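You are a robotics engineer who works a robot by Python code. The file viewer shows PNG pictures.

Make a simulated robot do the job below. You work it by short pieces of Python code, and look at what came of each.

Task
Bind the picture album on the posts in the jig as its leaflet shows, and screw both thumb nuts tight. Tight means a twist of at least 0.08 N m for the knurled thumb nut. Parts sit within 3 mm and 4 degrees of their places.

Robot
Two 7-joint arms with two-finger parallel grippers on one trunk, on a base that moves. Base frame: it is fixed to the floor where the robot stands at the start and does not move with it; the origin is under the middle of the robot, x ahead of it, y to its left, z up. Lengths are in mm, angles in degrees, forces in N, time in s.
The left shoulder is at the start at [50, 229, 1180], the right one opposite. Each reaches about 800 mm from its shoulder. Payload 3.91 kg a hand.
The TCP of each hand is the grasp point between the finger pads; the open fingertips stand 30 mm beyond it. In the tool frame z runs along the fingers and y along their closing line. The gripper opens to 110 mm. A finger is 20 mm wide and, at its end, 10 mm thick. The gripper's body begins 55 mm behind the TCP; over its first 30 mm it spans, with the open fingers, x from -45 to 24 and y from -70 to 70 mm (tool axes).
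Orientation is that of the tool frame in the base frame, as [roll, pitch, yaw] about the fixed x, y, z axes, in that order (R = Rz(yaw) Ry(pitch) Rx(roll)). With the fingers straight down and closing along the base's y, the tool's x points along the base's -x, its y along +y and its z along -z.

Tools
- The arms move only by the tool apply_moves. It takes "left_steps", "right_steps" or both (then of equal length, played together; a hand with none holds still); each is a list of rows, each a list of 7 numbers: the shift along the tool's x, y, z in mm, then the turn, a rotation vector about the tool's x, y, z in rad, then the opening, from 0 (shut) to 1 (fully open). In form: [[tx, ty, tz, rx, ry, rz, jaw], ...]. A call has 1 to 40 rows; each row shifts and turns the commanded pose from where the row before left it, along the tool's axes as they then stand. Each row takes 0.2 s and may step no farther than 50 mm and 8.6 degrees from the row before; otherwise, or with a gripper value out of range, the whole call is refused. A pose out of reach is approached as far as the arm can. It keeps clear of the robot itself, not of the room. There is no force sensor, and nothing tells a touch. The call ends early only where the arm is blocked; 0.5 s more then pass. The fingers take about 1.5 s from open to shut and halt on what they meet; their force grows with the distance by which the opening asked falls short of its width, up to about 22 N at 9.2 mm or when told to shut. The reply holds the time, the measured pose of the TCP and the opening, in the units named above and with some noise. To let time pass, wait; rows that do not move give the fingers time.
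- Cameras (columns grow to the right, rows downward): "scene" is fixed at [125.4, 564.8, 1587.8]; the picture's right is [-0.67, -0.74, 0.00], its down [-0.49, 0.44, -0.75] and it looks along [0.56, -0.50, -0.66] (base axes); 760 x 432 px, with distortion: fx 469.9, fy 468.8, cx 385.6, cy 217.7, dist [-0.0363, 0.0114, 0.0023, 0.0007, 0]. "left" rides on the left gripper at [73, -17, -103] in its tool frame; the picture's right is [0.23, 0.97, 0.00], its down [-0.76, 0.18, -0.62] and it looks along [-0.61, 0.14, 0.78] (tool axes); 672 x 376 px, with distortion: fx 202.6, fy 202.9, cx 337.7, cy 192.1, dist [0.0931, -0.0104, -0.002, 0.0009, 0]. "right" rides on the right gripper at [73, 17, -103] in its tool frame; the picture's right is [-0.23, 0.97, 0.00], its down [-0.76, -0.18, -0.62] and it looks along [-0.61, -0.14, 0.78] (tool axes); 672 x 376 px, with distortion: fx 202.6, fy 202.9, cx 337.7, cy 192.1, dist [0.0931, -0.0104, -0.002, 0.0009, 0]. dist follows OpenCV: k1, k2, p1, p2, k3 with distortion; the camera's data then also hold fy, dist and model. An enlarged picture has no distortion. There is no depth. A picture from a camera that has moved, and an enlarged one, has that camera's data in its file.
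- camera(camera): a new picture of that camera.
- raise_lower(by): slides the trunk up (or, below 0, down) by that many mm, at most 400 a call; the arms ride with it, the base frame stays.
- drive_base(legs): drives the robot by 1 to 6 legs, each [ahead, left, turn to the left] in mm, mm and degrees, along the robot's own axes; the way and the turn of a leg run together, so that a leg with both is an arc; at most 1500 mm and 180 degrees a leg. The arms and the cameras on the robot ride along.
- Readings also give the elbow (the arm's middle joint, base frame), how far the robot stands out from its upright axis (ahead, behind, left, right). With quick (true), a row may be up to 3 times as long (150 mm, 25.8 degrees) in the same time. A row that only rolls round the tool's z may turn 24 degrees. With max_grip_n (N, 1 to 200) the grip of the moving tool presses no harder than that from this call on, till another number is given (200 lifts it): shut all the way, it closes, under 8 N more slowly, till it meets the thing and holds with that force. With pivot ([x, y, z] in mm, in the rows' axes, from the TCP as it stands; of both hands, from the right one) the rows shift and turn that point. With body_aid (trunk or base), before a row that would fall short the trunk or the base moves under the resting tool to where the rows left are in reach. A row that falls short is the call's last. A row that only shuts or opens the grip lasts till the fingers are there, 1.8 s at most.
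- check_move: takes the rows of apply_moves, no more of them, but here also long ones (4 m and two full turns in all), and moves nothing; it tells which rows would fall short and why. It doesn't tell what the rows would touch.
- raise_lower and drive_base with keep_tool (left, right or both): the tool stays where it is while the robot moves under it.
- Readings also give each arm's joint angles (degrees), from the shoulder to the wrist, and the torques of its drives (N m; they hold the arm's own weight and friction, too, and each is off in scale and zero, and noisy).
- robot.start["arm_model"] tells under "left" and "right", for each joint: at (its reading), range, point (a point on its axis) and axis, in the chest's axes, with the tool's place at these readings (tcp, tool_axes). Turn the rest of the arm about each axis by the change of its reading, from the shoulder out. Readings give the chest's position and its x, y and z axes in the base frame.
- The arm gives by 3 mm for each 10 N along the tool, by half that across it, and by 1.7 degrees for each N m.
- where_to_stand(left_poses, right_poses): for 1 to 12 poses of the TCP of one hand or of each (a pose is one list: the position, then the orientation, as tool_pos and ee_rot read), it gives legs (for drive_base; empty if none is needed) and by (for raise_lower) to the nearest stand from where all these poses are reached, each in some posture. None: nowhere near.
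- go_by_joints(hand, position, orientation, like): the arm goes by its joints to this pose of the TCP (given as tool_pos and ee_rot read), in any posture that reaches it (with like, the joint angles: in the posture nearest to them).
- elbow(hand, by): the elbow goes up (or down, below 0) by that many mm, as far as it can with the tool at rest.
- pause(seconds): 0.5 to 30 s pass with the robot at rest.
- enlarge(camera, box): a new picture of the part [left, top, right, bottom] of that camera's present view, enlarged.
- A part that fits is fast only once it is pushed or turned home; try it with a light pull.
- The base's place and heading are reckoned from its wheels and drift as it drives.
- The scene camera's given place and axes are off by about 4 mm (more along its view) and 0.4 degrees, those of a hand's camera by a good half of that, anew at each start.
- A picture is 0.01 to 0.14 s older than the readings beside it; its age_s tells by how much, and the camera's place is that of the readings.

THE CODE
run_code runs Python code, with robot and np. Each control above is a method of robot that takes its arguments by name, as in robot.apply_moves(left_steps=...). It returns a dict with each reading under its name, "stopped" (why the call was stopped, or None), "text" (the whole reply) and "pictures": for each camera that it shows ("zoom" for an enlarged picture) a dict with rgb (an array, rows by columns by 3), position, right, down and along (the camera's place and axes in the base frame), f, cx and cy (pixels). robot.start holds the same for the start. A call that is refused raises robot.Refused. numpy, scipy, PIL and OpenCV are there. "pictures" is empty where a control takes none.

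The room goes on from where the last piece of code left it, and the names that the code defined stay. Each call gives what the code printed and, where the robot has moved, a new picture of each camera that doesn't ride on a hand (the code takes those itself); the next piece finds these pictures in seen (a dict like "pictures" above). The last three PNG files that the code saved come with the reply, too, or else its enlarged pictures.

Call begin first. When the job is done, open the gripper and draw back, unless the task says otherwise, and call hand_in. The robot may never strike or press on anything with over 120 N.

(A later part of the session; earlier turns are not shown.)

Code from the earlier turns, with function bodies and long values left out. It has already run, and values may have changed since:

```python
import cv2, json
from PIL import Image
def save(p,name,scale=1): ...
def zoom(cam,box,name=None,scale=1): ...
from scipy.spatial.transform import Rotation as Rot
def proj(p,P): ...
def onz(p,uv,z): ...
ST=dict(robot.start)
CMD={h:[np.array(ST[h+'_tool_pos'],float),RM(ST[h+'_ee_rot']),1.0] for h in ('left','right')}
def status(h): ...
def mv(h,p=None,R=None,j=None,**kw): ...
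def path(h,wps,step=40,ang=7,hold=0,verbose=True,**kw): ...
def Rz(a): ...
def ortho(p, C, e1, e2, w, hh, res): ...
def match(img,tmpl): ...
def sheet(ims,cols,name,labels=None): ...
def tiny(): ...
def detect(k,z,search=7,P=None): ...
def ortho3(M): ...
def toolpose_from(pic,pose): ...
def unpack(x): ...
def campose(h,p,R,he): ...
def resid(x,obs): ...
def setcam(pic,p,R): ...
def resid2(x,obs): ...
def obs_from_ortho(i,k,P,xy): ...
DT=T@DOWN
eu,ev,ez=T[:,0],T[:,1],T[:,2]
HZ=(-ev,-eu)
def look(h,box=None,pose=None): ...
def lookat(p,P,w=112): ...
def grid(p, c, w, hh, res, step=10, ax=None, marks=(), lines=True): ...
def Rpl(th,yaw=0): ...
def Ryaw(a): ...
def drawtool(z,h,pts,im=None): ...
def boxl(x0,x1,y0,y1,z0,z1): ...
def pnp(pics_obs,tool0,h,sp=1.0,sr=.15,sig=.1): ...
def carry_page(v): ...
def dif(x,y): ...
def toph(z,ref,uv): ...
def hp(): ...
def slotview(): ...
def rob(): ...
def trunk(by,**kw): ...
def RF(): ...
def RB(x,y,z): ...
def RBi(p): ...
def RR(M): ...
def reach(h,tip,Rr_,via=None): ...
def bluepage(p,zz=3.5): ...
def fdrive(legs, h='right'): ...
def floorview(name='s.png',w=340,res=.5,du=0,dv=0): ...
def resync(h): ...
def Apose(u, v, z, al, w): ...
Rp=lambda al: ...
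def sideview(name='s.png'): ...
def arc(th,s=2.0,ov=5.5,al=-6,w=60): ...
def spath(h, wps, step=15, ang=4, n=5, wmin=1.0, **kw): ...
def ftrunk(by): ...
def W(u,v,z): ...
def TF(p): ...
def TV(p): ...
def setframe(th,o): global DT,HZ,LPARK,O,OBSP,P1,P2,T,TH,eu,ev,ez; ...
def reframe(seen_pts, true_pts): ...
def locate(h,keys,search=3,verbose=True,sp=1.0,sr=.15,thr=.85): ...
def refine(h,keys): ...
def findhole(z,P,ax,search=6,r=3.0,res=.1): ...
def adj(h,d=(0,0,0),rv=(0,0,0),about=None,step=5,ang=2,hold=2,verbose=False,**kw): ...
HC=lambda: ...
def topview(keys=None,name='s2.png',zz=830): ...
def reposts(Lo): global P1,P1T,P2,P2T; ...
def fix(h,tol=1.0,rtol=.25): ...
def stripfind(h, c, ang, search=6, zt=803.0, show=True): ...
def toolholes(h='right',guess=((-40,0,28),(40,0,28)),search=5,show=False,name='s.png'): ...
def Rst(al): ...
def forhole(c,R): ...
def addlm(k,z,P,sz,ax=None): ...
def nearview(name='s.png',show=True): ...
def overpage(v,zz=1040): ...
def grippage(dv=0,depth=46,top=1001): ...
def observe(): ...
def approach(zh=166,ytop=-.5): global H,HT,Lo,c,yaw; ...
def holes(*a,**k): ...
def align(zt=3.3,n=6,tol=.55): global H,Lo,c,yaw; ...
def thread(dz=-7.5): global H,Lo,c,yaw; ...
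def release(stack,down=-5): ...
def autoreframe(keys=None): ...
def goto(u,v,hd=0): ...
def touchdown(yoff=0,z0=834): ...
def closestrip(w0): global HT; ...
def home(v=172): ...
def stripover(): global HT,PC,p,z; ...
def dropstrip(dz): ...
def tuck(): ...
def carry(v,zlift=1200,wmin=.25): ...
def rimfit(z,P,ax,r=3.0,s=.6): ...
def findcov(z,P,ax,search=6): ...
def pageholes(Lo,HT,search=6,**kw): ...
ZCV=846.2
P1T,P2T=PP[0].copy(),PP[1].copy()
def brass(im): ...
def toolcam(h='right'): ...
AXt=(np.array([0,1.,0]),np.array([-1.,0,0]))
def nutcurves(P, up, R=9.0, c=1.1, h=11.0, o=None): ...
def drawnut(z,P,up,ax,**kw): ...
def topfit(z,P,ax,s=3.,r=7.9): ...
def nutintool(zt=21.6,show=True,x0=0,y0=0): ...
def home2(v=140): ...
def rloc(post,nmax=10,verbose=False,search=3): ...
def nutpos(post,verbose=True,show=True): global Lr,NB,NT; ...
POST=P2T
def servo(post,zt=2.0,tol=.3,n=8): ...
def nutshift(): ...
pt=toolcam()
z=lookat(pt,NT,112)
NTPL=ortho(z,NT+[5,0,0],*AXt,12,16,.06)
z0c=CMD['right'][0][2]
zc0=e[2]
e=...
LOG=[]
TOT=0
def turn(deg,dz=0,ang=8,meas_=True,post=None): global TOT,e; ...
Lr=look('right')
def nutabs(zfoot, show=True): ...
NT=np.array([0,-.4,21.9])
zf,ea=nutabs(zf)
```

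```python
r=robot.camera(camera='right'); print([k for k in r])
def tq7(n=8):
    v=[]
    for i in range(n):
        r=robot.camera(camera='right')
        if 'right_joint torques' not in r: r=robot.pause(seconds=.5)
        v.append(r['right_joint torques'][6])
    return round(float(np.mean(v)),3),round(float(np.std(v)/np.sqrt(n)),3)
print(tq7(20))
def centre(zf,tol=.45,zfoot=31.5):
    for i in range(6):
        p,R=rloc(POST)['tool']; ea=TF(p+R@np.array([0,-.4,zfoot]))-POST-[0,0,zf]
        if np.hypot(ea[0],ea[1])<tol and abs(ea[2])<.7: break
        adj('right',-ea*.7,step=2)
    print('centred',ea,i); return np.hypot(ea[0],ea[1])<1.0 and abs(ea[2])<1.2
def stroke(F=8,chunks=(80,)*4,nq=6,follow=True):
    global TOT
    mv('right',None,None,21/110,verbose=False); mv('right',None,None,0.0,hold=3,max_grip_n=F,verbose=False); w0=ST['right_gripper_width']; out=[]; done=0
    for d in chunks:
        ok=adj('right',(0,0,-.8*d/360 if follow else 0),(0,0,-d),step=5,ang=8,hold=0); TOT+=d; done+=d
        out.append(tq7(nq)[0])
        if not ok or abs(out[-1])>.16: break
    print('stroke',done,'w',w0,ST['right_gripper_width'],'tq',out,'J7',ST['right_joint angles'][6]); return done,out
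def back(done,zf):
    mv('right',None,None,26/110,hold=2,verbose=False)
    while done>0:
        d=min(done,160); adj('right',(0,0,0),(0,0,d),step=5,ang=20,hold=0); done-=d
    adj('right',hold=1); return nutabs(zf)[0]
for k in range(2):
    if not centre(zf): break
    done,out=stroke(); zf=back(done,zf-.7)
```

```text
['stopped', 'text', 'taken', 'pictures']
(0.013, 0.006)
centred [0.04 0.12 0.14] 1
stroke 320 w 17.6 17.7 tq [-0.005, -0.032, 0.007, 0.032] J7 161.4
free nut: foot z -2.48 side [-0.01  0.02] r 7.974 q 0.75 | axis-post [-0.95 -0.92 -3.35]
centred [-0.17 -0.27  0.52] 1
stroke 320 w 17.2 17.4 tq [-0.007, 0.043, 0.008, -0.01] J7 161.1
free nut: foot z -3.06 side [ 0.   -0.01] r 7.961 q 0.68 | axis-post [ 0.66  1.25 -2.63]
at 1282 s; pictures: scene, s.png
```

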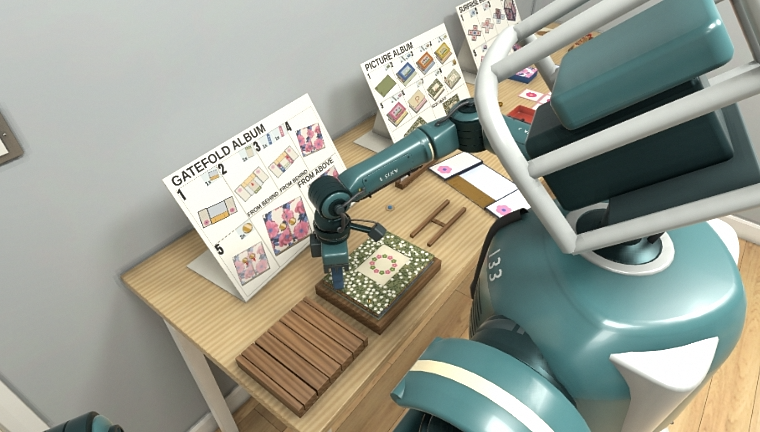

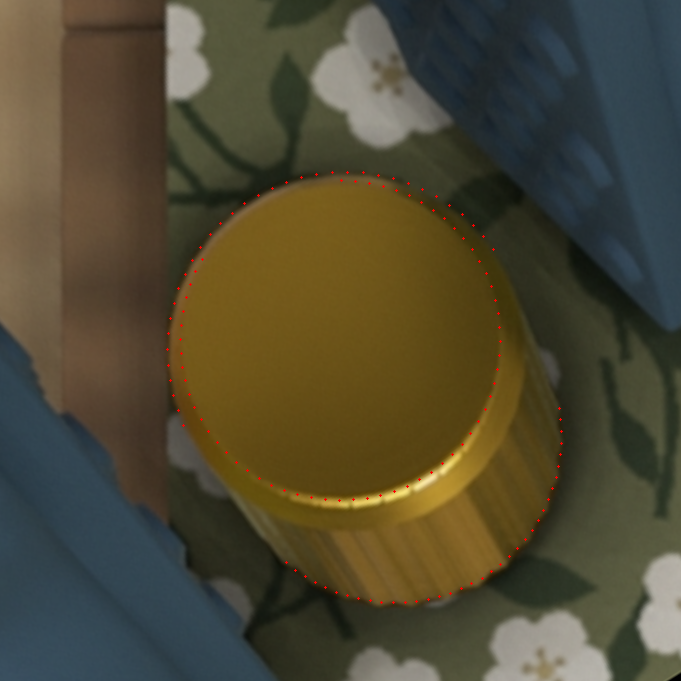

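```python
for k in range(3):
    if not centre(zf): break
    done,out=stroke(nq=4); zf=back(done,zf-.7)
    if done<320: break
```

```text
centred [-0.02  0.38 -0.19] 5
stroke 320 w 17.5 17.5 tq [0.01, -0.003, 0.007, -0.013] J7 161.0
free nut: foot z -3.91 side [ 0.03 -0.06] r 7.985 q 0.68 | axis-post [-0.95  0.04 -3.62]
centred [ 0.17  0.21 -0.32] 2
stroke 320 w 17.5 17.6 tq [0.022, 0.093, 0.003, 0.03] J7 160.8
free nut: foot z -4.23 side [ 0.07 -0.11] r 7.978 q 0.81 | axis-post [-0.19 -0.94 -2.95]
centred [-0.03  0.44  0.62] 2
stroke 320 w 17.7 17.6 tq [0.002, -0.02, 0.005, -0.005] J7 161.0
free nut: foot z -4.38 side [ 0.07 -0.12] r 7.982 q 0.78 | axis-post [-0.13  0.19 -5.52]
at 1381 s; pictures: scene, s.png
```

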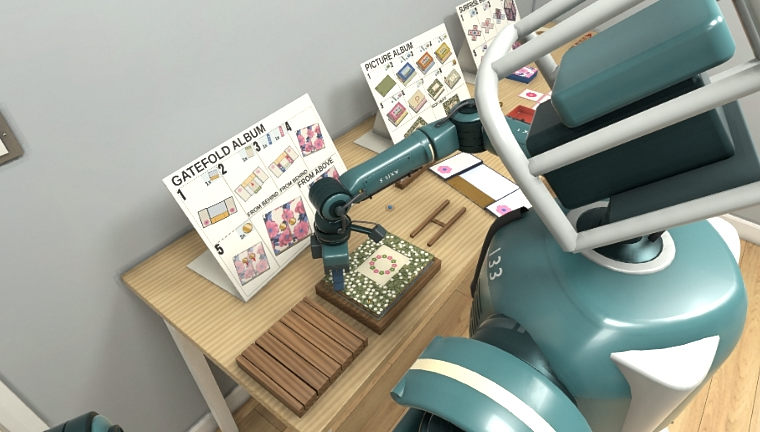

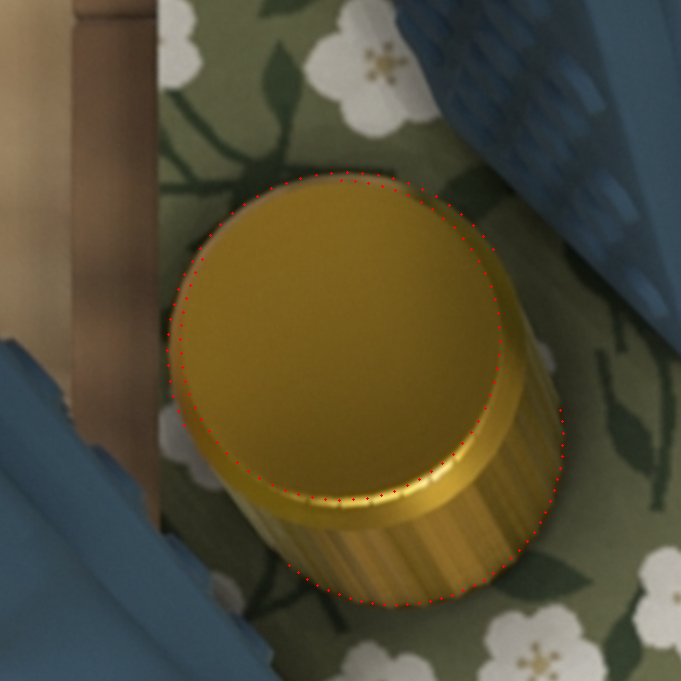

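```python
def nut3(zf,steps=(80,160)):
    rays=[];done=0
    def one():
        Lr=rloc(POST); P=W(POST[0],POST[1],POST[2]+zf+10); z=lookat(Lr,P); Q,r,q=topfit(z,P,HZ); o=np.array(z['position']); rays.append((o,(Q-o)/np.linalg.norm(Q-o),r/np.linalg.norm(Q-o)))
    one()
    for d in steps:
        adj('right',(0,0,0),(0,0,-d),step=5,ang=20,hold=1); done+=d; one()
    while done>0:
        d=min(done,160); adj('right',(0,0,0),(0,0,d),step=5,ang=20,hold=0); done-=d
    adj('right',hold=1)
    A=sum(np.eye(3)-np.outer(v,v) for o,v,_ in rays); b=sum((np.eye(3)-np.outer(v,v))@o for o,v,_ in rays); X=np.linalg.solve(A,b)
    print('nut top',TF(X),'res',[round(float(np.linalg.norm(np.cross(X-o,v))),2) for o,v,_ in rays],'r',[round(float(a*np.linalg.norm(X-o)),3) for o,v,a in rays],'gap to cover',round(TF(X)[2]-10-ZCV,2))
    return TF(X)
X=nut3(zf); tiny()
save(zoom('scene',[315,255,375,305]),'z1.png',1)
```

```text
nut top [688.07  91.49 858.28] res [0.15, 0.14, 0.27] r [7.957, 7.942, 7.651] gap to cover 2.08
at 1388 s; pictures: scene, t.png, z1.png
```

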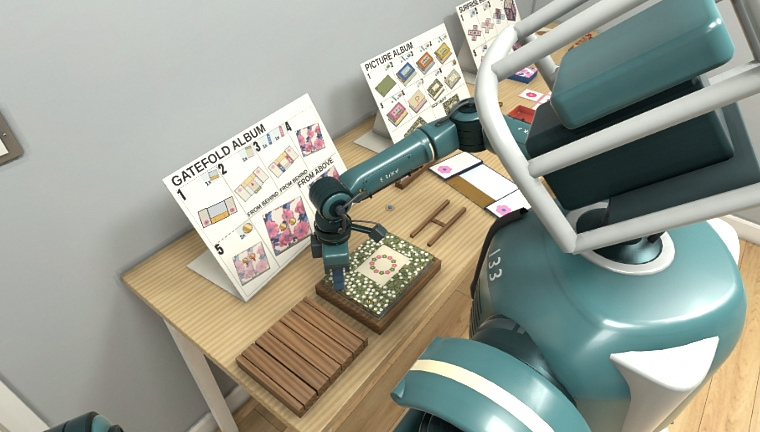

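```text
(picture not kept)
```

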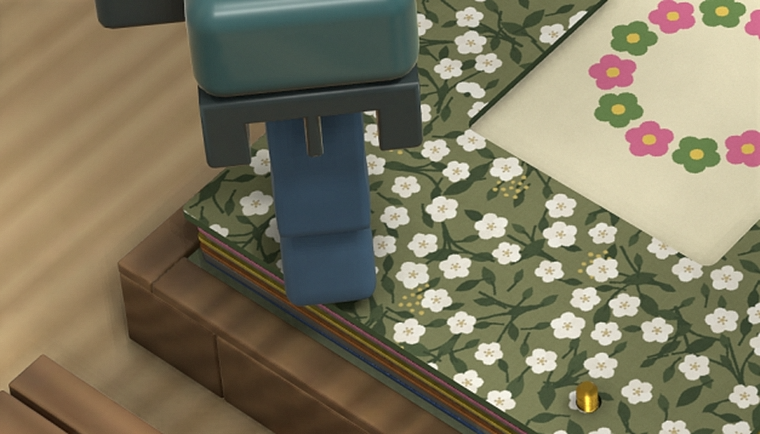

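```python
def sideview():
    adj('right',(0,0,40),step=8)
    path('right',[(W(660,20,1000),DT),(W(655,-90,1040),Ryaw(-90)),(W(655,-90,1040),Ryaw(-179.9)),(W(648,-120,1000),Rpl(50)),(W(648,-130,940),Rpl(10),0.0),(W(640,-80,884),Rpl(10))],step=25,ang=8,hold=1)
    p=look('right'); print('cam',TF(p['position']))
    ims=[]
    for P in (P2T,P1T):
        z=lookat(p,W(*P),112); o=np.array(z['position']); d=W(*P)-o; d[2]=0; d/=np.linalg.norm(d); e1=np.cross(d,ez)
        im=ortho(z,W(*P),e1,-ez,44,30,.06).copy(); n=im.shape[0]//2
        for zz in range(842,866,2):
            y=int(round(n-(zz-P[2])/.06)); cv2.line(im,(0,y),(10,y),(255,0,0),1); cv2.putText(im,str(zz),(12,y+4),0,.4,(255,0,0))
        ims.append(im)
    sheet(ims,2,'s.png')
sideview()
```

```text
t=1399.6 right pos [672.5 -26.8 886.1] rot [-99.8   0.4   4.5] w 0.0 err [ 1.47 -1.1   2.1 ] [0.17 0.41 0.55] stop None
cam [ 714.99 -182.78  883.64]
at 1400 s; pictures: scene, s.png
```

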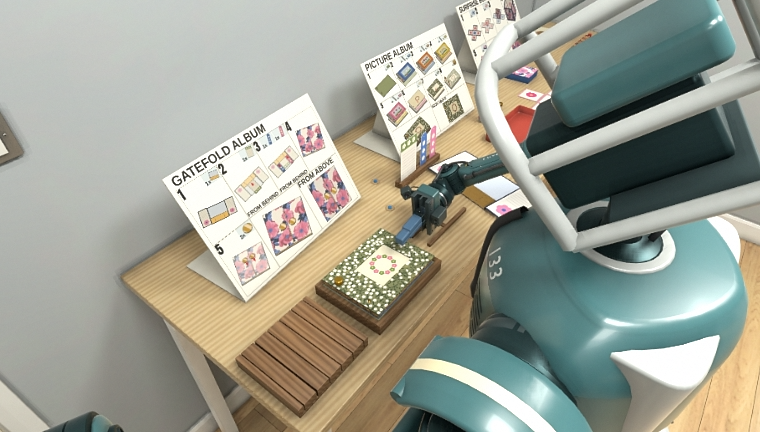

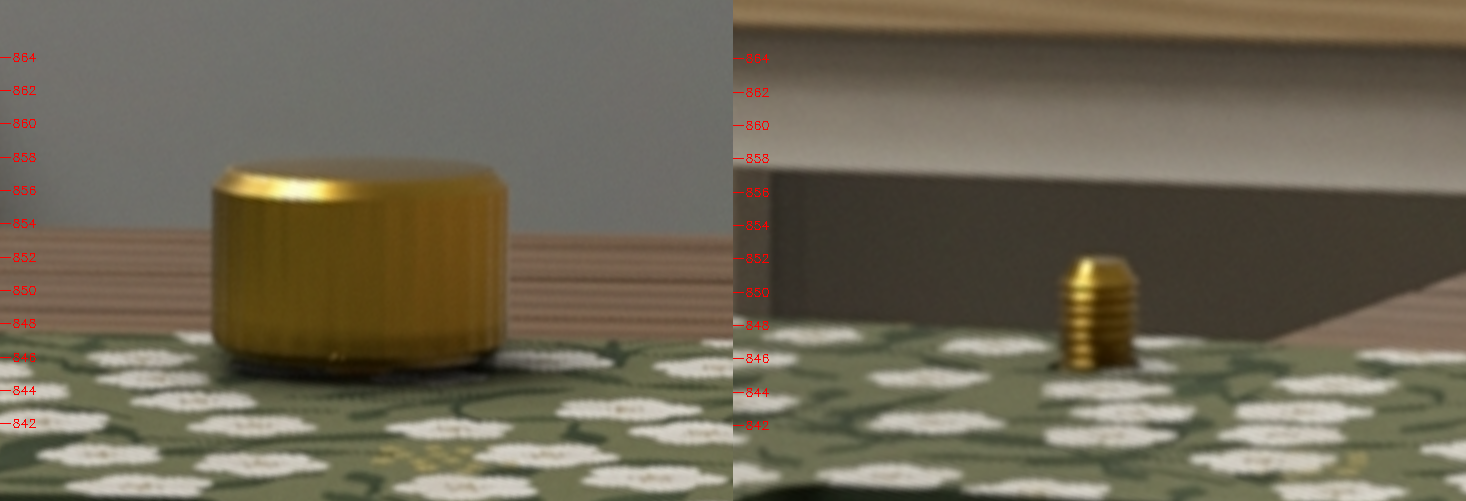

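```python
def sidepic(name='s.png',w=30,hh=18,res=.04):
    p=look('right'); print('cam',TF(p['position'])); ims=[]
    for P in (P2T,P1T):
        z=lookat(p,W(*P),112); o=np.array(z['position']); d=W(*P)-o; d[2]=0; d/=np.linalg.norm(d); e1=np.cross(d,ez)
        im=ortho(z,W(P[0],P[1],851.5),e1,-ez,w,hh,res).copy(); n=im.shape[0]//2
        im=(255*(im/255.)**.7).astype(np.uint8)
        for zz in range(843,861,1):
            y=int(round(n-(zz-851.5)/res)); cv2.line(im,(0,y),(10,y),(255,0,0),1); cv2.putText(im,str(zz),(12,y+4),0,.4,(255,0,0))
        ims.append(im)
    sheet(ims,2,name)
mv('right',None,CMD['right'][1]@Rz(26),ang=4,hold=1); sidepic()
```

```text
t=1401.5 right pos [672.6 -26.  886.5] rot [-100.9   25.6   -0.2] w 0.0 err [ 1.57 -0.3   2.5 ] [0.18 0.02 0.6 ] stop None
cam [ 699.76 -188.95  854.16]
at 1401 s; pictures: scene, s.png
```

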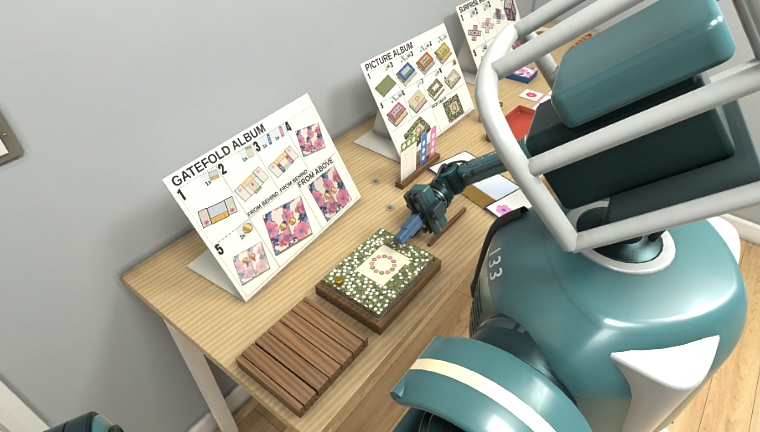

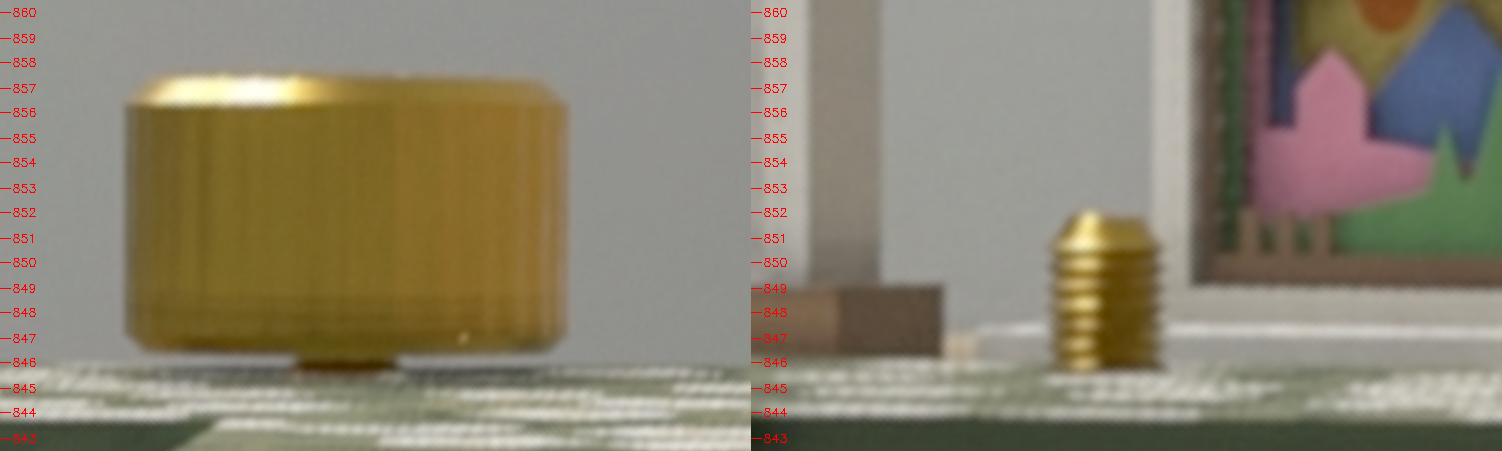

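```python
def overnut(post,zf,yaw=45):
    path('right',[(W(640,-90,890),Rpl(10)),(W(648,-130,950),Rpl(10)),(W(648,-120,1010),Rpl(50),26/110),(W(655,-90,1040),Ryaw(-179.9)),(W(655,-90,1040),Ryaw(-90)),(W(660,20,1000),DT),(W(post[0],post[1],930),Ryaw(yaw)),(W(post[0],post[1],post[2]+zf+31.5+16),None)],step=25,ang=8,hold=1)
    p,R=rloc(post)['tool']; ea=TF(p+R@np.array([0,-.4,31.5]))-post-[0,0,zf]; tl=np.degrees(TV(R[:,2])); print(ea,tl[:2])
    adj('right',(-ea[0],-ea[1],0),(-tl[1],tl[0],0),np.array([0,0,27.])); adj('right',(0,0,-ea[2]+1),step=3)
zf=-4.5
overnut(POST,zf); centre(zf); print(np.degrees(TV(look('right')['tool'][1][:,2])))
def unwrap(z,P,up,x,rr=9.,zs=np.arange(.6,11,.05),th=np.arange(-75,75,.2)):
    o=np.array(z['position']); y=np.cross(up,x)
    X=P[None,None]-zs[:,None,None]*up+rr*(np.cos(np.radians(th))[None,:,None]*x+np.sin(np.radians(th))[None,:,None]*y)
    uv=proj(z,X.reshape(-1,3)).reshape(len(zs),len(th),2).astype(np.float32)
    return cv2.remap(z['rgb'],uv[...,0],uv[...,1],cv2.INTER_CUBIC)
pt=toolcam(); P=np.array([0,-.4,21.5]); z=lookat(pt,P); Q,r,q=topfit(z,P,AXt); o=np.array(z['position']); Q=o+(Q-o)*7.96/r; print(Q,r,q)
U=unwrap(z,Q,np.array([0,0,-1.]),np.array([1.,0,0])); Image.fromarray(cv2.resize(cv2.normalize(U,None,0,255,cv2.NORM_MINMAX),None,fx=1.6,fy=1.6)).save('s.png')
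```

```text
t=1412.3 right pos [706.1 148.6 900.2] rot [ 179.6    0.2 -130.4] w 26.1 err [-1.04 -0.16  4.8 ] [0.41 0.17 0.65] stop None
[ 0.33 -1.34 19.4 ] [-0.09  0.32]
centred [ 0.31  0.17 -0.51] 4
[  0.16   0.05 -57.3 ]
[ 0.49 -0.43 20.61] 8.018135674741456 0.7078651685393258
at 1418 s; pictures: scene, s.png
```

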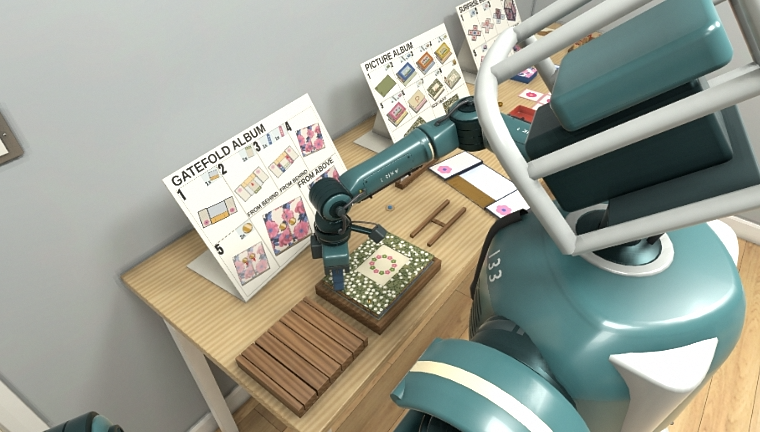

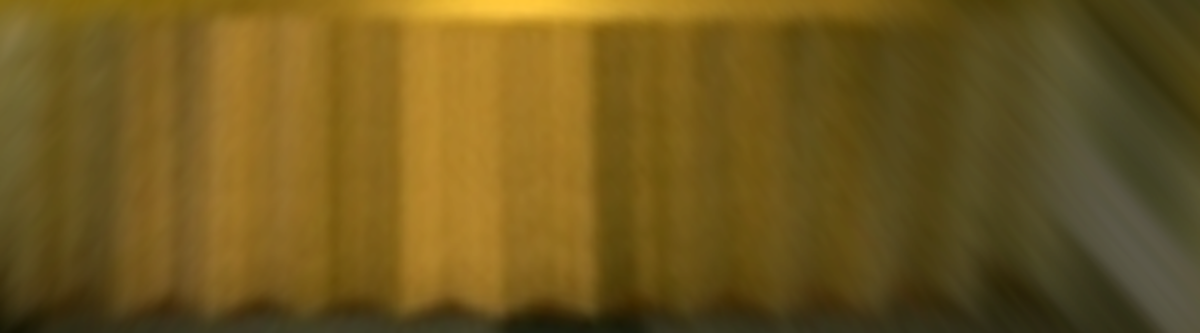

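```python
def knurl(keep=None):
    pt=toolcam(); P=np.array([0,-.4,21.]); z=lookat(pt,P); Q,r,q=topfit(z,P,AXt); o=np.array(z['position']); Q=o+(Q-o)*7.96/r
    th=np.arange(-24,48,.25); zs=np.arange(7.5,12.5,.04)
    U=unwrap(z,Q,np.array([0,0,-1.]),np.array([1.,0,0]),zs=zs,th=-th).astype(np.float32)
    f=U[...,0]-U[...,2]; f=cv2.GaussianBlur(f,(0,0),1.5); ref=f[:20].mean(0); g=np.clip(f/ref,0,1); g=np.clip((g-.45)/.35,0,1); g=np.minimum.accumulate(g,0); edge=g.sum(0)*.04
    A=np.c_[np.cos(np.radians(th*30)),np.sin(np.radians(th*30)),np.ones_like(th),th,th**2]; c_=np.linalg.lstsq(A,edge,rcond=None)[0]
    ph=np.degrees(np.arctan2(c_[1],c_[0]))/30%12
    if keep is not None: keep.append(np.clip(U*1.6,0,255).astype(np.uint8))
    return round(ph,1),round(float(np.hypot(c_[0],c_[1])),2),np.round(Q,1)
ims=[]
print('open',knurl(ims))
mv('right',None,None,21/110,verbose=False); mv('right',None,None,0.0,hold=3,max_grip_n=8,verbose=False)
print('shut',knurl(ims),tq7(6),ST['right_gripper_width'],ST['right_joint angles'][6])
for i in range(4):
    adj('right',(0,0,0),(0,0,-3),step=5,ang=3,hold=0); t1=ST['right_joint torques'][6]
    print(i,knurl(ims),t1,tq7(6),ST['right_gripper_width'],ST['right_joint angles'][6])
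sheet(ims,2,'s.png')
```

```text
open (np.float64(0.5), 0.09, array([ 0.5, -0.4, 20.7]))
shut (np.float64(1.1), 0.09, array([ 0.3, -0.6, 20.9])) (0.022, 0.014) 17.8 -157.1
0 (np.float64(10.4), 0.09, array([ 0.2, -0.6, 21.1])) 0.08 (0.058, 0.01) 18.2 -154.2
1 (np.float64(7.1), 0.11, array([ 0.3, -0.6, 20.9])) 0.07 (0.02, 0.005) 17.7 -151.2
2 (np.float64(4.2), 0.1, array([ 0.2, -0.6, 21. ])) 0.02 (0.028, 0.016) 17.6 -148.3
3 (np.float64(1.4), 0.11, array([ 0.1, -0.7, 21.3])) 0.02 (0.022, 0.015) 17.6 -145.2
at 1439 s; pictures: scene, s.png
```

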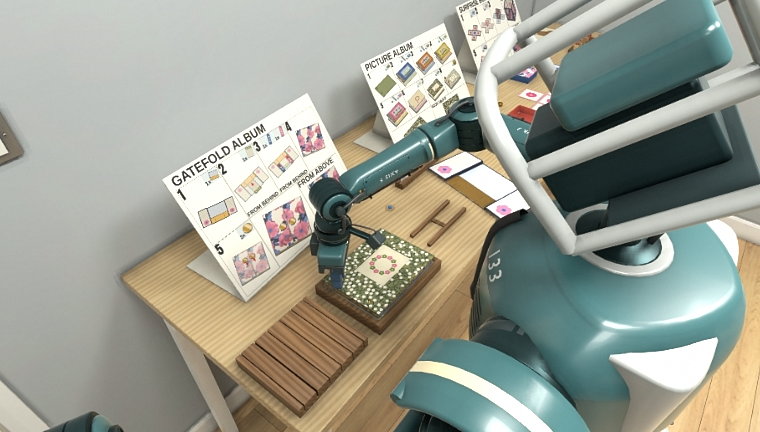

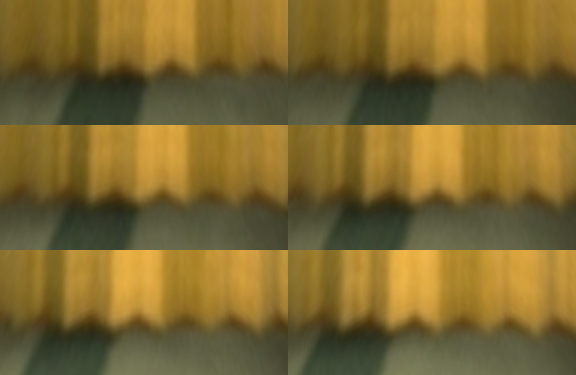

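```python
mv('right',None,None,22/110,hold=1,verbose=False); print('open',tq7(10),knurl())
mv('right',None,None,0.0,hold=4,max_grip_n=12,verbose=False)
print('shut',knurl(),tq7(8),ST['right_gripper_width'],ST['right_joint angles'][6])
a=0
for d in (.15,.15,.2,.25,.25,.5,.5,1,1,2,2):
    adj('right',(0,0,0),(0,0,-d),step=5,ang=3,hold=0); t1=ST['right_joint torques'][6]; a+=d
    print(round(a,2),knurl(),t1,tq7(6),ST['right_gripper_width'],ST['right_joint angles'][6])
```

```text
open (0.005, 0.011) (np.float64(10.4), 0.11, array([ 1.4,  0.2, 18.9]))
shut (np.float64(1.3), 0.11, array([ 0.1, -0.7, 21.3])) (0.015, 0.006) 17.3 -145.2
0.15 (np.float64(1.3), 0.11, array([ 0.1, -0.7, 21.2])) -0.04 (-0.003, 0.015) 17.3 -145.2
0.3 (np.float64(1.2), 0.11, array([ 0.1, -0.7, 21.2])) 0.0 (0.045, 0.013) 17.3 -144.8
0.5 (np.float64(0.9), 0.12, array([ 0. , -0.7, 21.3])) 0.05 (0.04, 0.011) 17.2 -144.7
0.75 (np.float64(0.3), 0.12, array([ 0.2, -0.7, 21.2])) 0.08 (0.005, 0.008) 17.2 -144.0
1.0 (np.float64(0.4), 0.12, array([ 0.2, -0.7, 21.1])) -0.01 (0.023, 0.014) 17.2 -144.0
1.5 (np.float64(0.1), 0.11, array([ 0.3, -0.7, 21.1])) 0.01 (0.052, 0.01) 17.2 -143.8
2.0 (np.float64(10.9), 0.13, array([ 0.5, -0.6, 21. ])) 0.09 (0.05, 0.01) 17.2 -143.2
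3.0 (np.float64(10.3), 0.12, array([ 0.5, -0.6, 21. ])) 0.16 (0.078, 0.015) 17.3 -142.3
4.0 (np.float64(9.4), 0.13, array([ 0.4, -0.6, 21.1])) 0.09 (0.105, 0.007) 17.3 -141.4
6.0 (np.float64(8.6), 0.12, array([ 0.4, -0.6, 21.1])) 0.1 (0.093, 0.019) 17.3 -139.6
8.0 (np.float64(8.0), 0.13, array([ 0.5, -0.6, 21.1])) 0.19 (0.113, 0.02) 17.2 -137.7
at 1510 s; pictures: scene, 3446_zoom.png, 3461_zoom.png, 3476_zoom.png
```

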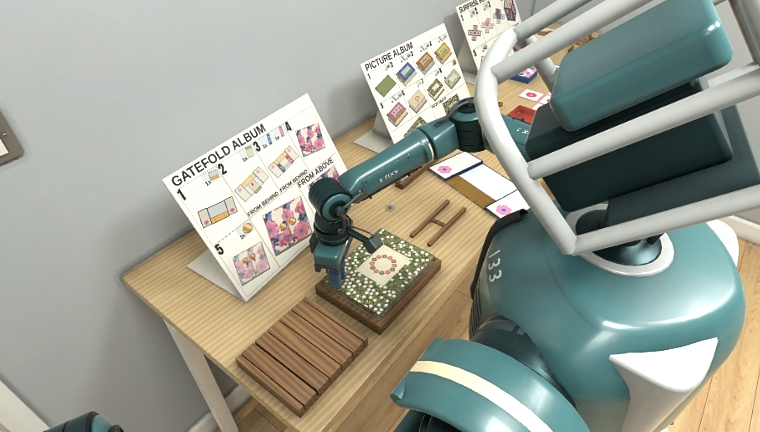

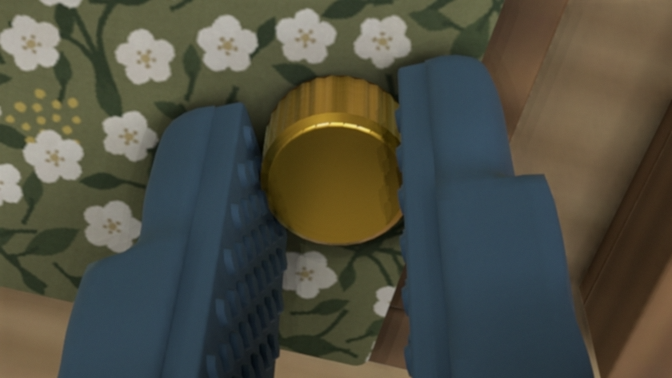

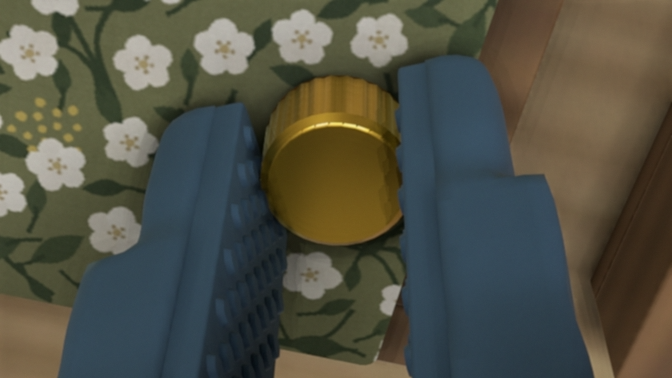

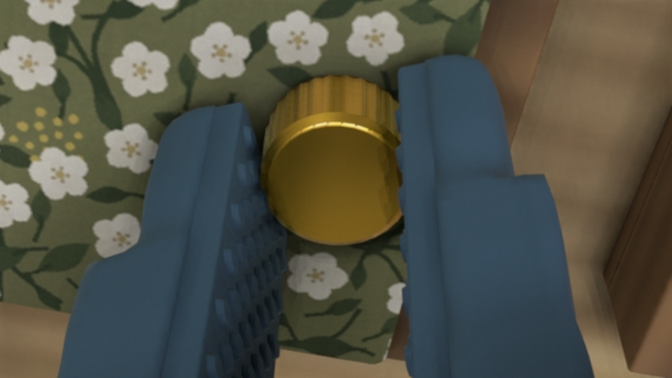

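```python
TL=[]
def creep(steps,lim=.17,nq=8):
    global a,ph0,nutang,j70
    for d in steps:
        adj('right',(0,0,0),(0,0,-d),step=5,ang=3,hold=0); t1=ST['right_joint torques'][6]; a+=d
        ph,amp,Q=knurl(); t,s=tq7(nq); dph=(ph-ph0+d/2+6)%12-6-d/2; nutang+=d+dph; ph0=ph
        print('hand',round(a,1),'nut',round(nutang,1),'ph',ph,amp,Q,'tq',t1,t,'+-',s,'w',ST['right_gripper_width'],'J7',ST['right_joint angles'][6]); TL.append((a,nutang,t))
        if t>lim: break
    tiny()
ph0=8.0; nutang=2.7
creep([3]*6)
```

```text
hand 11.0 nut 4.8 ph 7.1 0.12 [ 0.5 -0.6 21.1] tq 0.1 0.09 +- 0.015 w 17.3 J7 -134.5
hand 14.0 nut 6.8 ph 6.1 0.12 [ 0.4 -0.7 21.5] tq 0.12 0.079 +- 0.012 w 17.3 J7 -131.7
hand 17.0 nut 6.9 ph 3.2 0.12 [ 0.9 -0.8 21.3] tq 0.1 0.087 +- 0.012 w 17.4 J7 -128.5
hand 20.0 nut 6.5 ph 11.8 0.12 [ 1.1 -0.6 21.2] tq 0.14 0.041 +- 0.018 w 17.4 J7 -125.9
hand 23.0 nut 6.4 ph 8.7 0.12 [ 1.5 -0.5 20.8] tq 0.09 0.052 +- 0.014 w 17.5 J7 -122.8
hand 26.0 nut 6.4 ph 5.7 0.12 [ 1.1 -0.5 20.8] tq 0.08 0.041 +- 0.008 w 17.8 J7 -119.5
at 1552 s; pictures: scene, t.png
```

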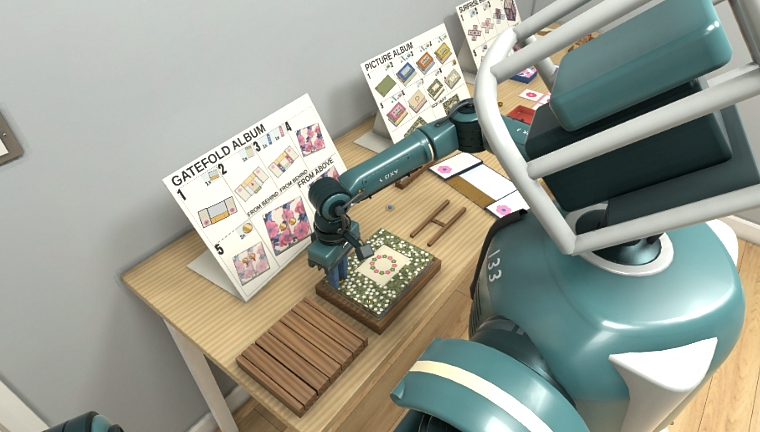

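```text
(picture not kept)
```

```python
mv('right',None,None,26/110,hold=2,verbose=False)
zf=-4.5; centre(zf,tol=.35)
print('open',knurl())
mv('right',None,None,21/110,verbose=False); mv('right',None,None,0.0,hold=4,max_grip_n=17,verbose=False)
ph0,amp,Q=knurl(); print('shut',ph0,amp,Q,tq7(8),ST['right_gripper_width'],ST['right_joint angles'][6])
creep([3]*8,lim=.16,nq=4)
```

```text
centred [-0.88  0.33  1.  ] 5
open (np.float64(5.1), 0.12, array([ 0.1, -0. , 20.9]))
shut 5.5 0.12 [-0.  -0.6 20.9] (0.009, 0.009) 17.0 -119.4
hand 29.0 nut 7.0 ph 3.1 0.11 [ 0.  -0.5 20.8] tq 0.08 0.035 +- 0.02 w 17.1 J7 -116.7
hand 32.0 nut 6.4 ph 11.5 0.09 [-0.5 -0.5 21. ] tq 0.07 0.023 +- 0.002 w 17.0 J7 -113.5
hand 35.0 nut 6.7 ph 8.8 0.09 [-0.2 -0.5 20.9] tq 0.04 0.058 +- 0.014 w 16.8 J7 -110.7
hand 38.0 nut 7.0 ph 6.1 0.09 [-2.5 -1.3 25.8] tq 0.12 0.043 +- 0.017 w 16.7 J7 -107.9
hand 41.0 nut 7.1 ph 3.2 0.1 [ 0.2 -0.5 20.6] tq 0.12 0.085 +- 0.006 w 17.4 J7 -105.3
hand 44.0 nut 7.7 ph 0.8 0.09 [ 0.1 -0.5 20.8] tq 0.13 0.098 +- 0.012 w 17.1 J7 -102.0
hand 47.0 nut 9.7 ph 11.8 0.1 [ 0.1 -0.4 20.6] tq 0.19 0.14 +- 0.017 w 16.9 J7 -99.3
hand 50.0 nut 12.7 ph 11.8 0.1 [ 0.  -0.5 20.8] tq 0.15 0.163 +- 0.022 w 16.7 J7 -96.3
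at 1588 s; pictures: scene, t.png
```

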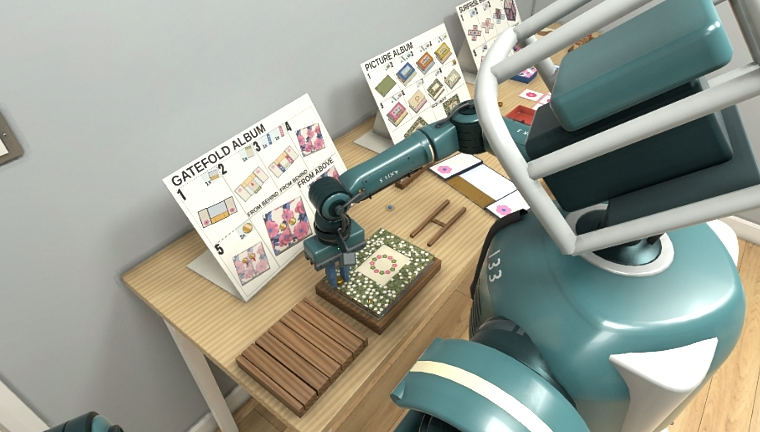

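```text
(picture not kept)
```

```python
print(tq7(12),knurl())
mv('right',None,None,26/110,hold=2,verbose=False); print('open',tq7(8),knurl())
adj('right',(0,0,40),step=8)
resync('right'); path('right',[(W(650,0,1000),DT,36/110),(RB(420,-229,1060),DT)],step=25,verbose=False)
save(zoom('scene',[310,220,445,340]),'z1.png',1)
mv('left',RB(300,330,1100),DT,verbose=False)
goto(225,-700)
resync('right'); mv('right',W(750,-900,1020),DT,step=25)
p=look('right'); z=lookat(p,W(812,-905,807),150); save(z,'s2.png',1)
Image.fromarray(grid(p,(810,-890,801),320,200,.4,20)).save('s.png')
```

```text
(0.108, 0.006) (np.float64(11.8), 0.1, array([-0. , -0.5, 20.9]))
open (0.008, 0.01) (np.float64(11.3), 0.1, array([ 0. , -0.4, 20.8]))
None (array([ 221.18, -715.24]), np.float64(0.9471382540716724)) 1177.6
t=1613.4 right pos [ 734.8 -882.4 1057.6] rot [ 180.     0.1 -175.6] w 36.1 err [-2.3  -2.04 -2.4 ] [ 0.01 -0.1  -0.06] stop None
t=1614.9 right pos [ 839.  -831.4 1018.3] rot [-179.9   -0.3 -175.9] w 36.1 err [ 1.7   4.76 -1.7 ] [-0.12  0.29  0.15] stop None
at 1615 s; pictures: scene, z1.png, s2.png, s.png
```

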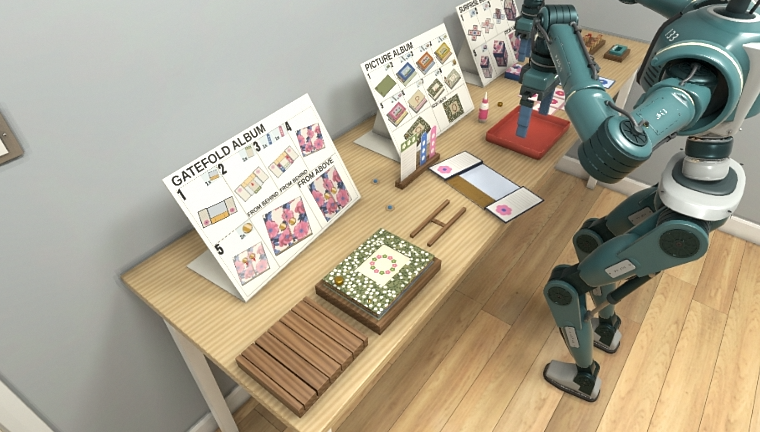

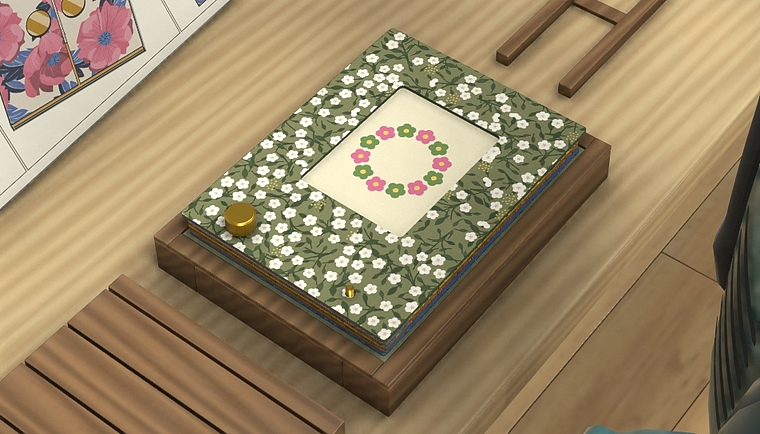

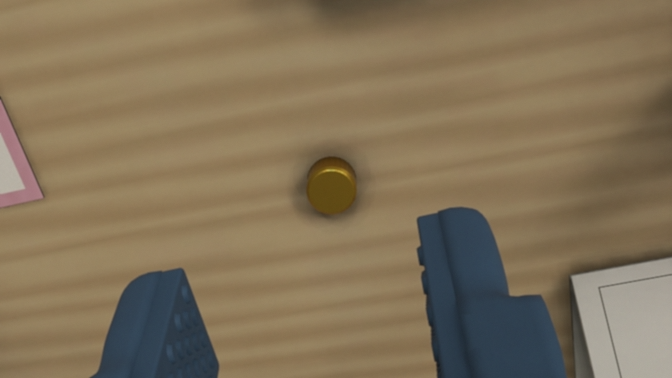

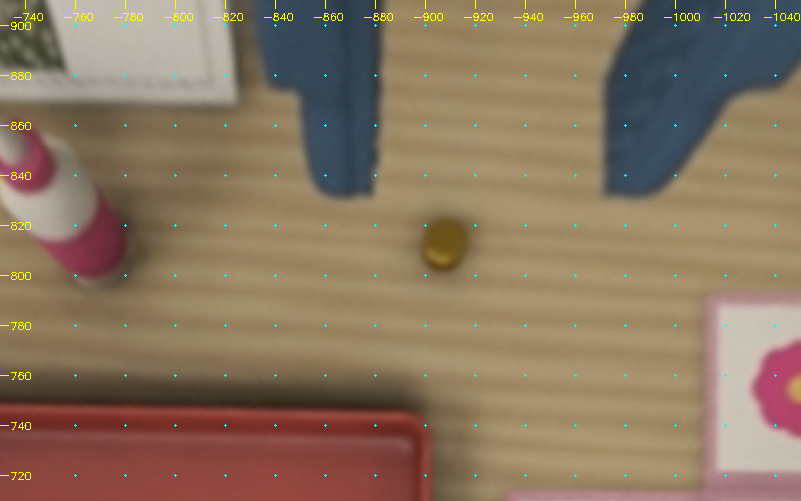

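```python
P=onz(z,(332,190),811); Q,r,q=topfit(z,P,HZ); NBp=TF(Q); print(NBp,r,q)
resync('right'); mv('right',W(NBp[0],NBp[1],930),DT,step=15,verbose=False); mv('right',W(NBp[0],NBp[1],858),DT,j=36/110,step=12,hold=1)
def seenut(x0=0,y0=-.4):
    tz=look('right')['tool'][0][2]; Q,Q8=nutintool(zt=tz-811,x0=x0,y0=y0); return Q,tz
Q,tz=seenut()
R=CMD['right'][1]; d=TV(R@np.array([Q[0],Q[1]+.4,0])); tl=np.degrees(TV(look('right')['tool'][1][:,2])); print(d,tl)
adj('right',(d[0],d[1],0),(-tl[1],tl[0],0),np.array([0,0,27.])); adj('right',(0,0,834-tz),step=4)
Q,tz=seenut(); print(tz)
```

```text
[ 811.36 -907.01  811.  ] 8.045578424743018 0.5454545454545454
t=1618.4 right pos [ 898.5 -843.3  858.7] rot [ 179.8    0.1 -176. ] w 36.1 err [-0.5  -4.37  0.7 ] [ 0.21 -0.09  0.05] stop None
nut top in tool [-0.07  3.46 47.48] r 8.046 q 0.6 by size [ 0.35  3.55 46.63]
[0.07 3.86 0.  ] [  0.1    0.25 -57.3 ]
nut top in tool [ 0.16 -2.71 23.08] r 7.999 q 0.8 by size [ 0.15 -2.71 23.1 ]
834.0843114504156
at 1621 s; pictures: scene, s.png
```

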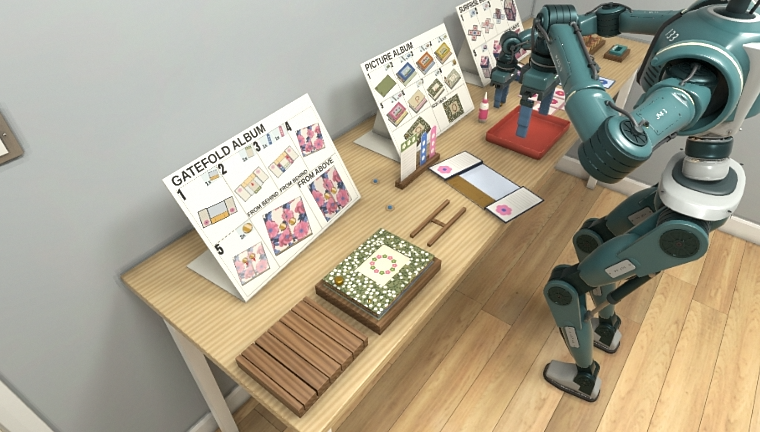

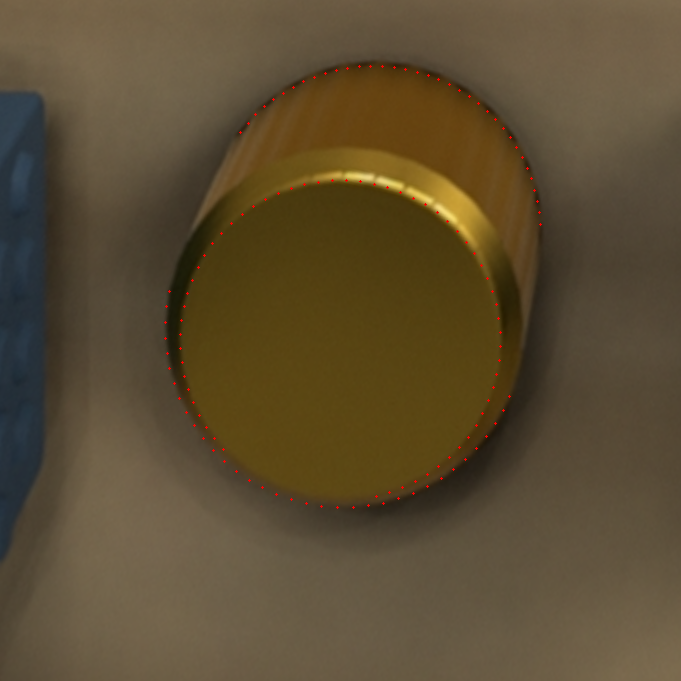

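```python
for i in range(4):
    R=CMD['right'][1]; d=TV(R@np.array([Q[0]-.2,Q[1]+.4,0])); dz=832-tz
    if np.hypot(d[0],d[1])<.7 and abs(dz)<.9: break
    adj('right',(d[0]*.7,d[1]*.7,dz*.7),step=2); Q,tz=seenut(); print(tz)
path('right',[(None,None,w/110) for w in (32,28,24,21)],verbose=False)
mv('right',None,None,0.0,hold=4,max_grip_n=12)
adj('right',(0,0,15),step=3); status('right'); Q,Q8=nutintool(zt=Q[2]); print(knurl())
```

```text
nut top in tool [ 0.51 -1.12 21.2 ] r 7.956 q 0.82 by size [ 0.11 -1.24 21.89]
832.2027746522143
nut top in tool [-0.82 -0.52 22.03] r 8.013 q 0.86 by size [-0.7  -0.49 21.83]
833.0348504413114
nut top in tool [-0.12  0.29 20.9 ] r 8.008 q 0.86 by size [-0.05  0.31 20.78]
831.8956283856921
nut top in tool [ 0.68 -0.44 20.87] r 8.001 q 0.79 by size [ 0.69 -0.44 20.86]
831.8697421486243
t=1626.7 right pos [ 898.  -838.   832.3] rot [-179.9    0.2 -176.2] w 17.4 err [-1.7  -1.38  1.03] [ 0.17 -0.29 -0.15] stop None
t=1628.2 right pos [ 896.5 -839.7  848.6] rot [-180.     0.2 -176.2] w 17.3 err [-3.2  -3.08  2.33] [ 0.27 -0.28 -0.15] stop None
nut top in tool [ 0.89 -0.5  20.87] r 7.919 q 0.6 by size [ 0.16 -0.7  22.12]
(np.float64(1.8), 0.22, array([ 0.5, -0.6, 21.6]))
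at 1628 s; pictures: scene, s.png
```

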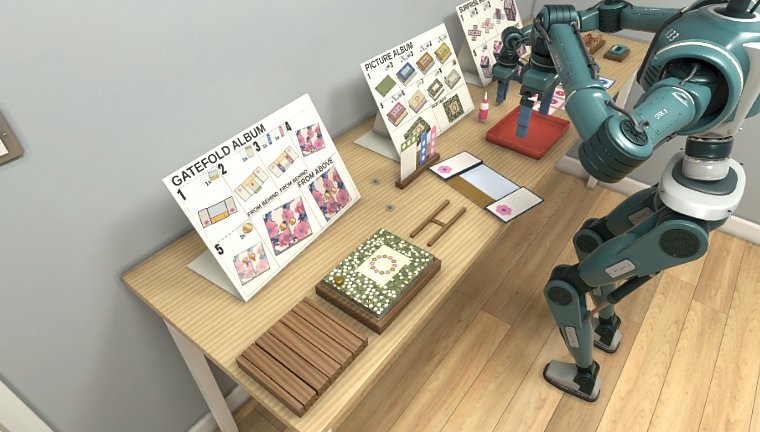

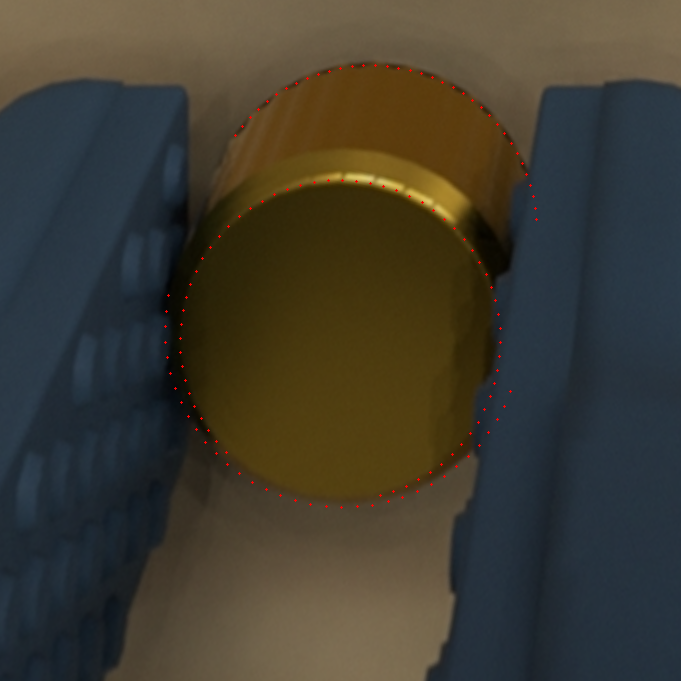

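```python
NT=np.array([1.05,-.4,20.55]); NB=NT+[0,0,10.]
resync('right')
ok=spath('right',[(W(NBp[0]-5,NBp[1],990),None),(RB(420,-280,1020),DT)],step=20,ang=6,n=6,wmin=15)
if ok:
    Lo=home2(140); print(ST['right_gripper_width'])
    P=W(*P1T); z=lookat(Lo,P); q,b=rimfit(z,P,HZ,r=1.5,s=1.2); print('post 1',TF(q),b)
    P=W(P2T[0],P2T[1],858.); z=lookat(Lo,P); Q,r,q_=topfit(z,P,HZ); print('nut A',TF(Q),r,q_)
```

```text
w [17.3, 17.3, 17.3]
t=1633.2 right pos [ 744.4 -929.7 1020.4] rot [-179.8    0.  -176.3] w 17.3 err [2.74 1.44 0.4 ] [-0.2  -0.01 -0.25] stop None
None (array([220.87, 168.08]), np.float64(1.2471382540716722)) 1178.4
t=1641.2 right pos [ 679.9  -46.  1019.5] rot [-179.7    0.  -175.8] w 17.3 err [ 3.54  1.42 -0.5 ] [-0.3  -0.02 -0.25] stop None
coarse 0.73 -1.5 [ 7.75 -9.71 -0.  ]
reframe 0.29 shift at pts [-0.16  0.3 ] res [0.33 0.19 0.48 0.42 0.3  0.12 0.14 0.15 0.19 0.19 0.22 0.24 0.15 0.21]
(array([210.24, 168.49]), np.float64(2.457853454331621))
loc left ['r_nh', 'r_ff', 'k_n', 'b1', 'b2', 'c584_94', 'c584_54', 'c608_54', 'c632_74', 'c648_94', 'c648_54', 'c664_74', 'c688_74', 'c710_94', 'c710_54', 'c594_-20', 'c700_30', 'c650_-75'] corr [-0.91 -0.78  0.08  0.17 -0.23 -0.  ] res [0.32 0.17 0.36 0.06 0.08 0.03 0.03 0.02 0.01 0.03 0.02 0.04 0.05 0.1  0.1  0.14 0.09 0.15]
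17.3
post 1 [608.65  91.45 852.5 ] (np.float32(3.2690556), np.float64(0.050000000000001155), np.float64(-0.5999999999999994))
nut A [688.98  94.59 858.  ] 8.804901647084247 0.46153846153846156
at 1650 s; pictures: scene, s.png
```

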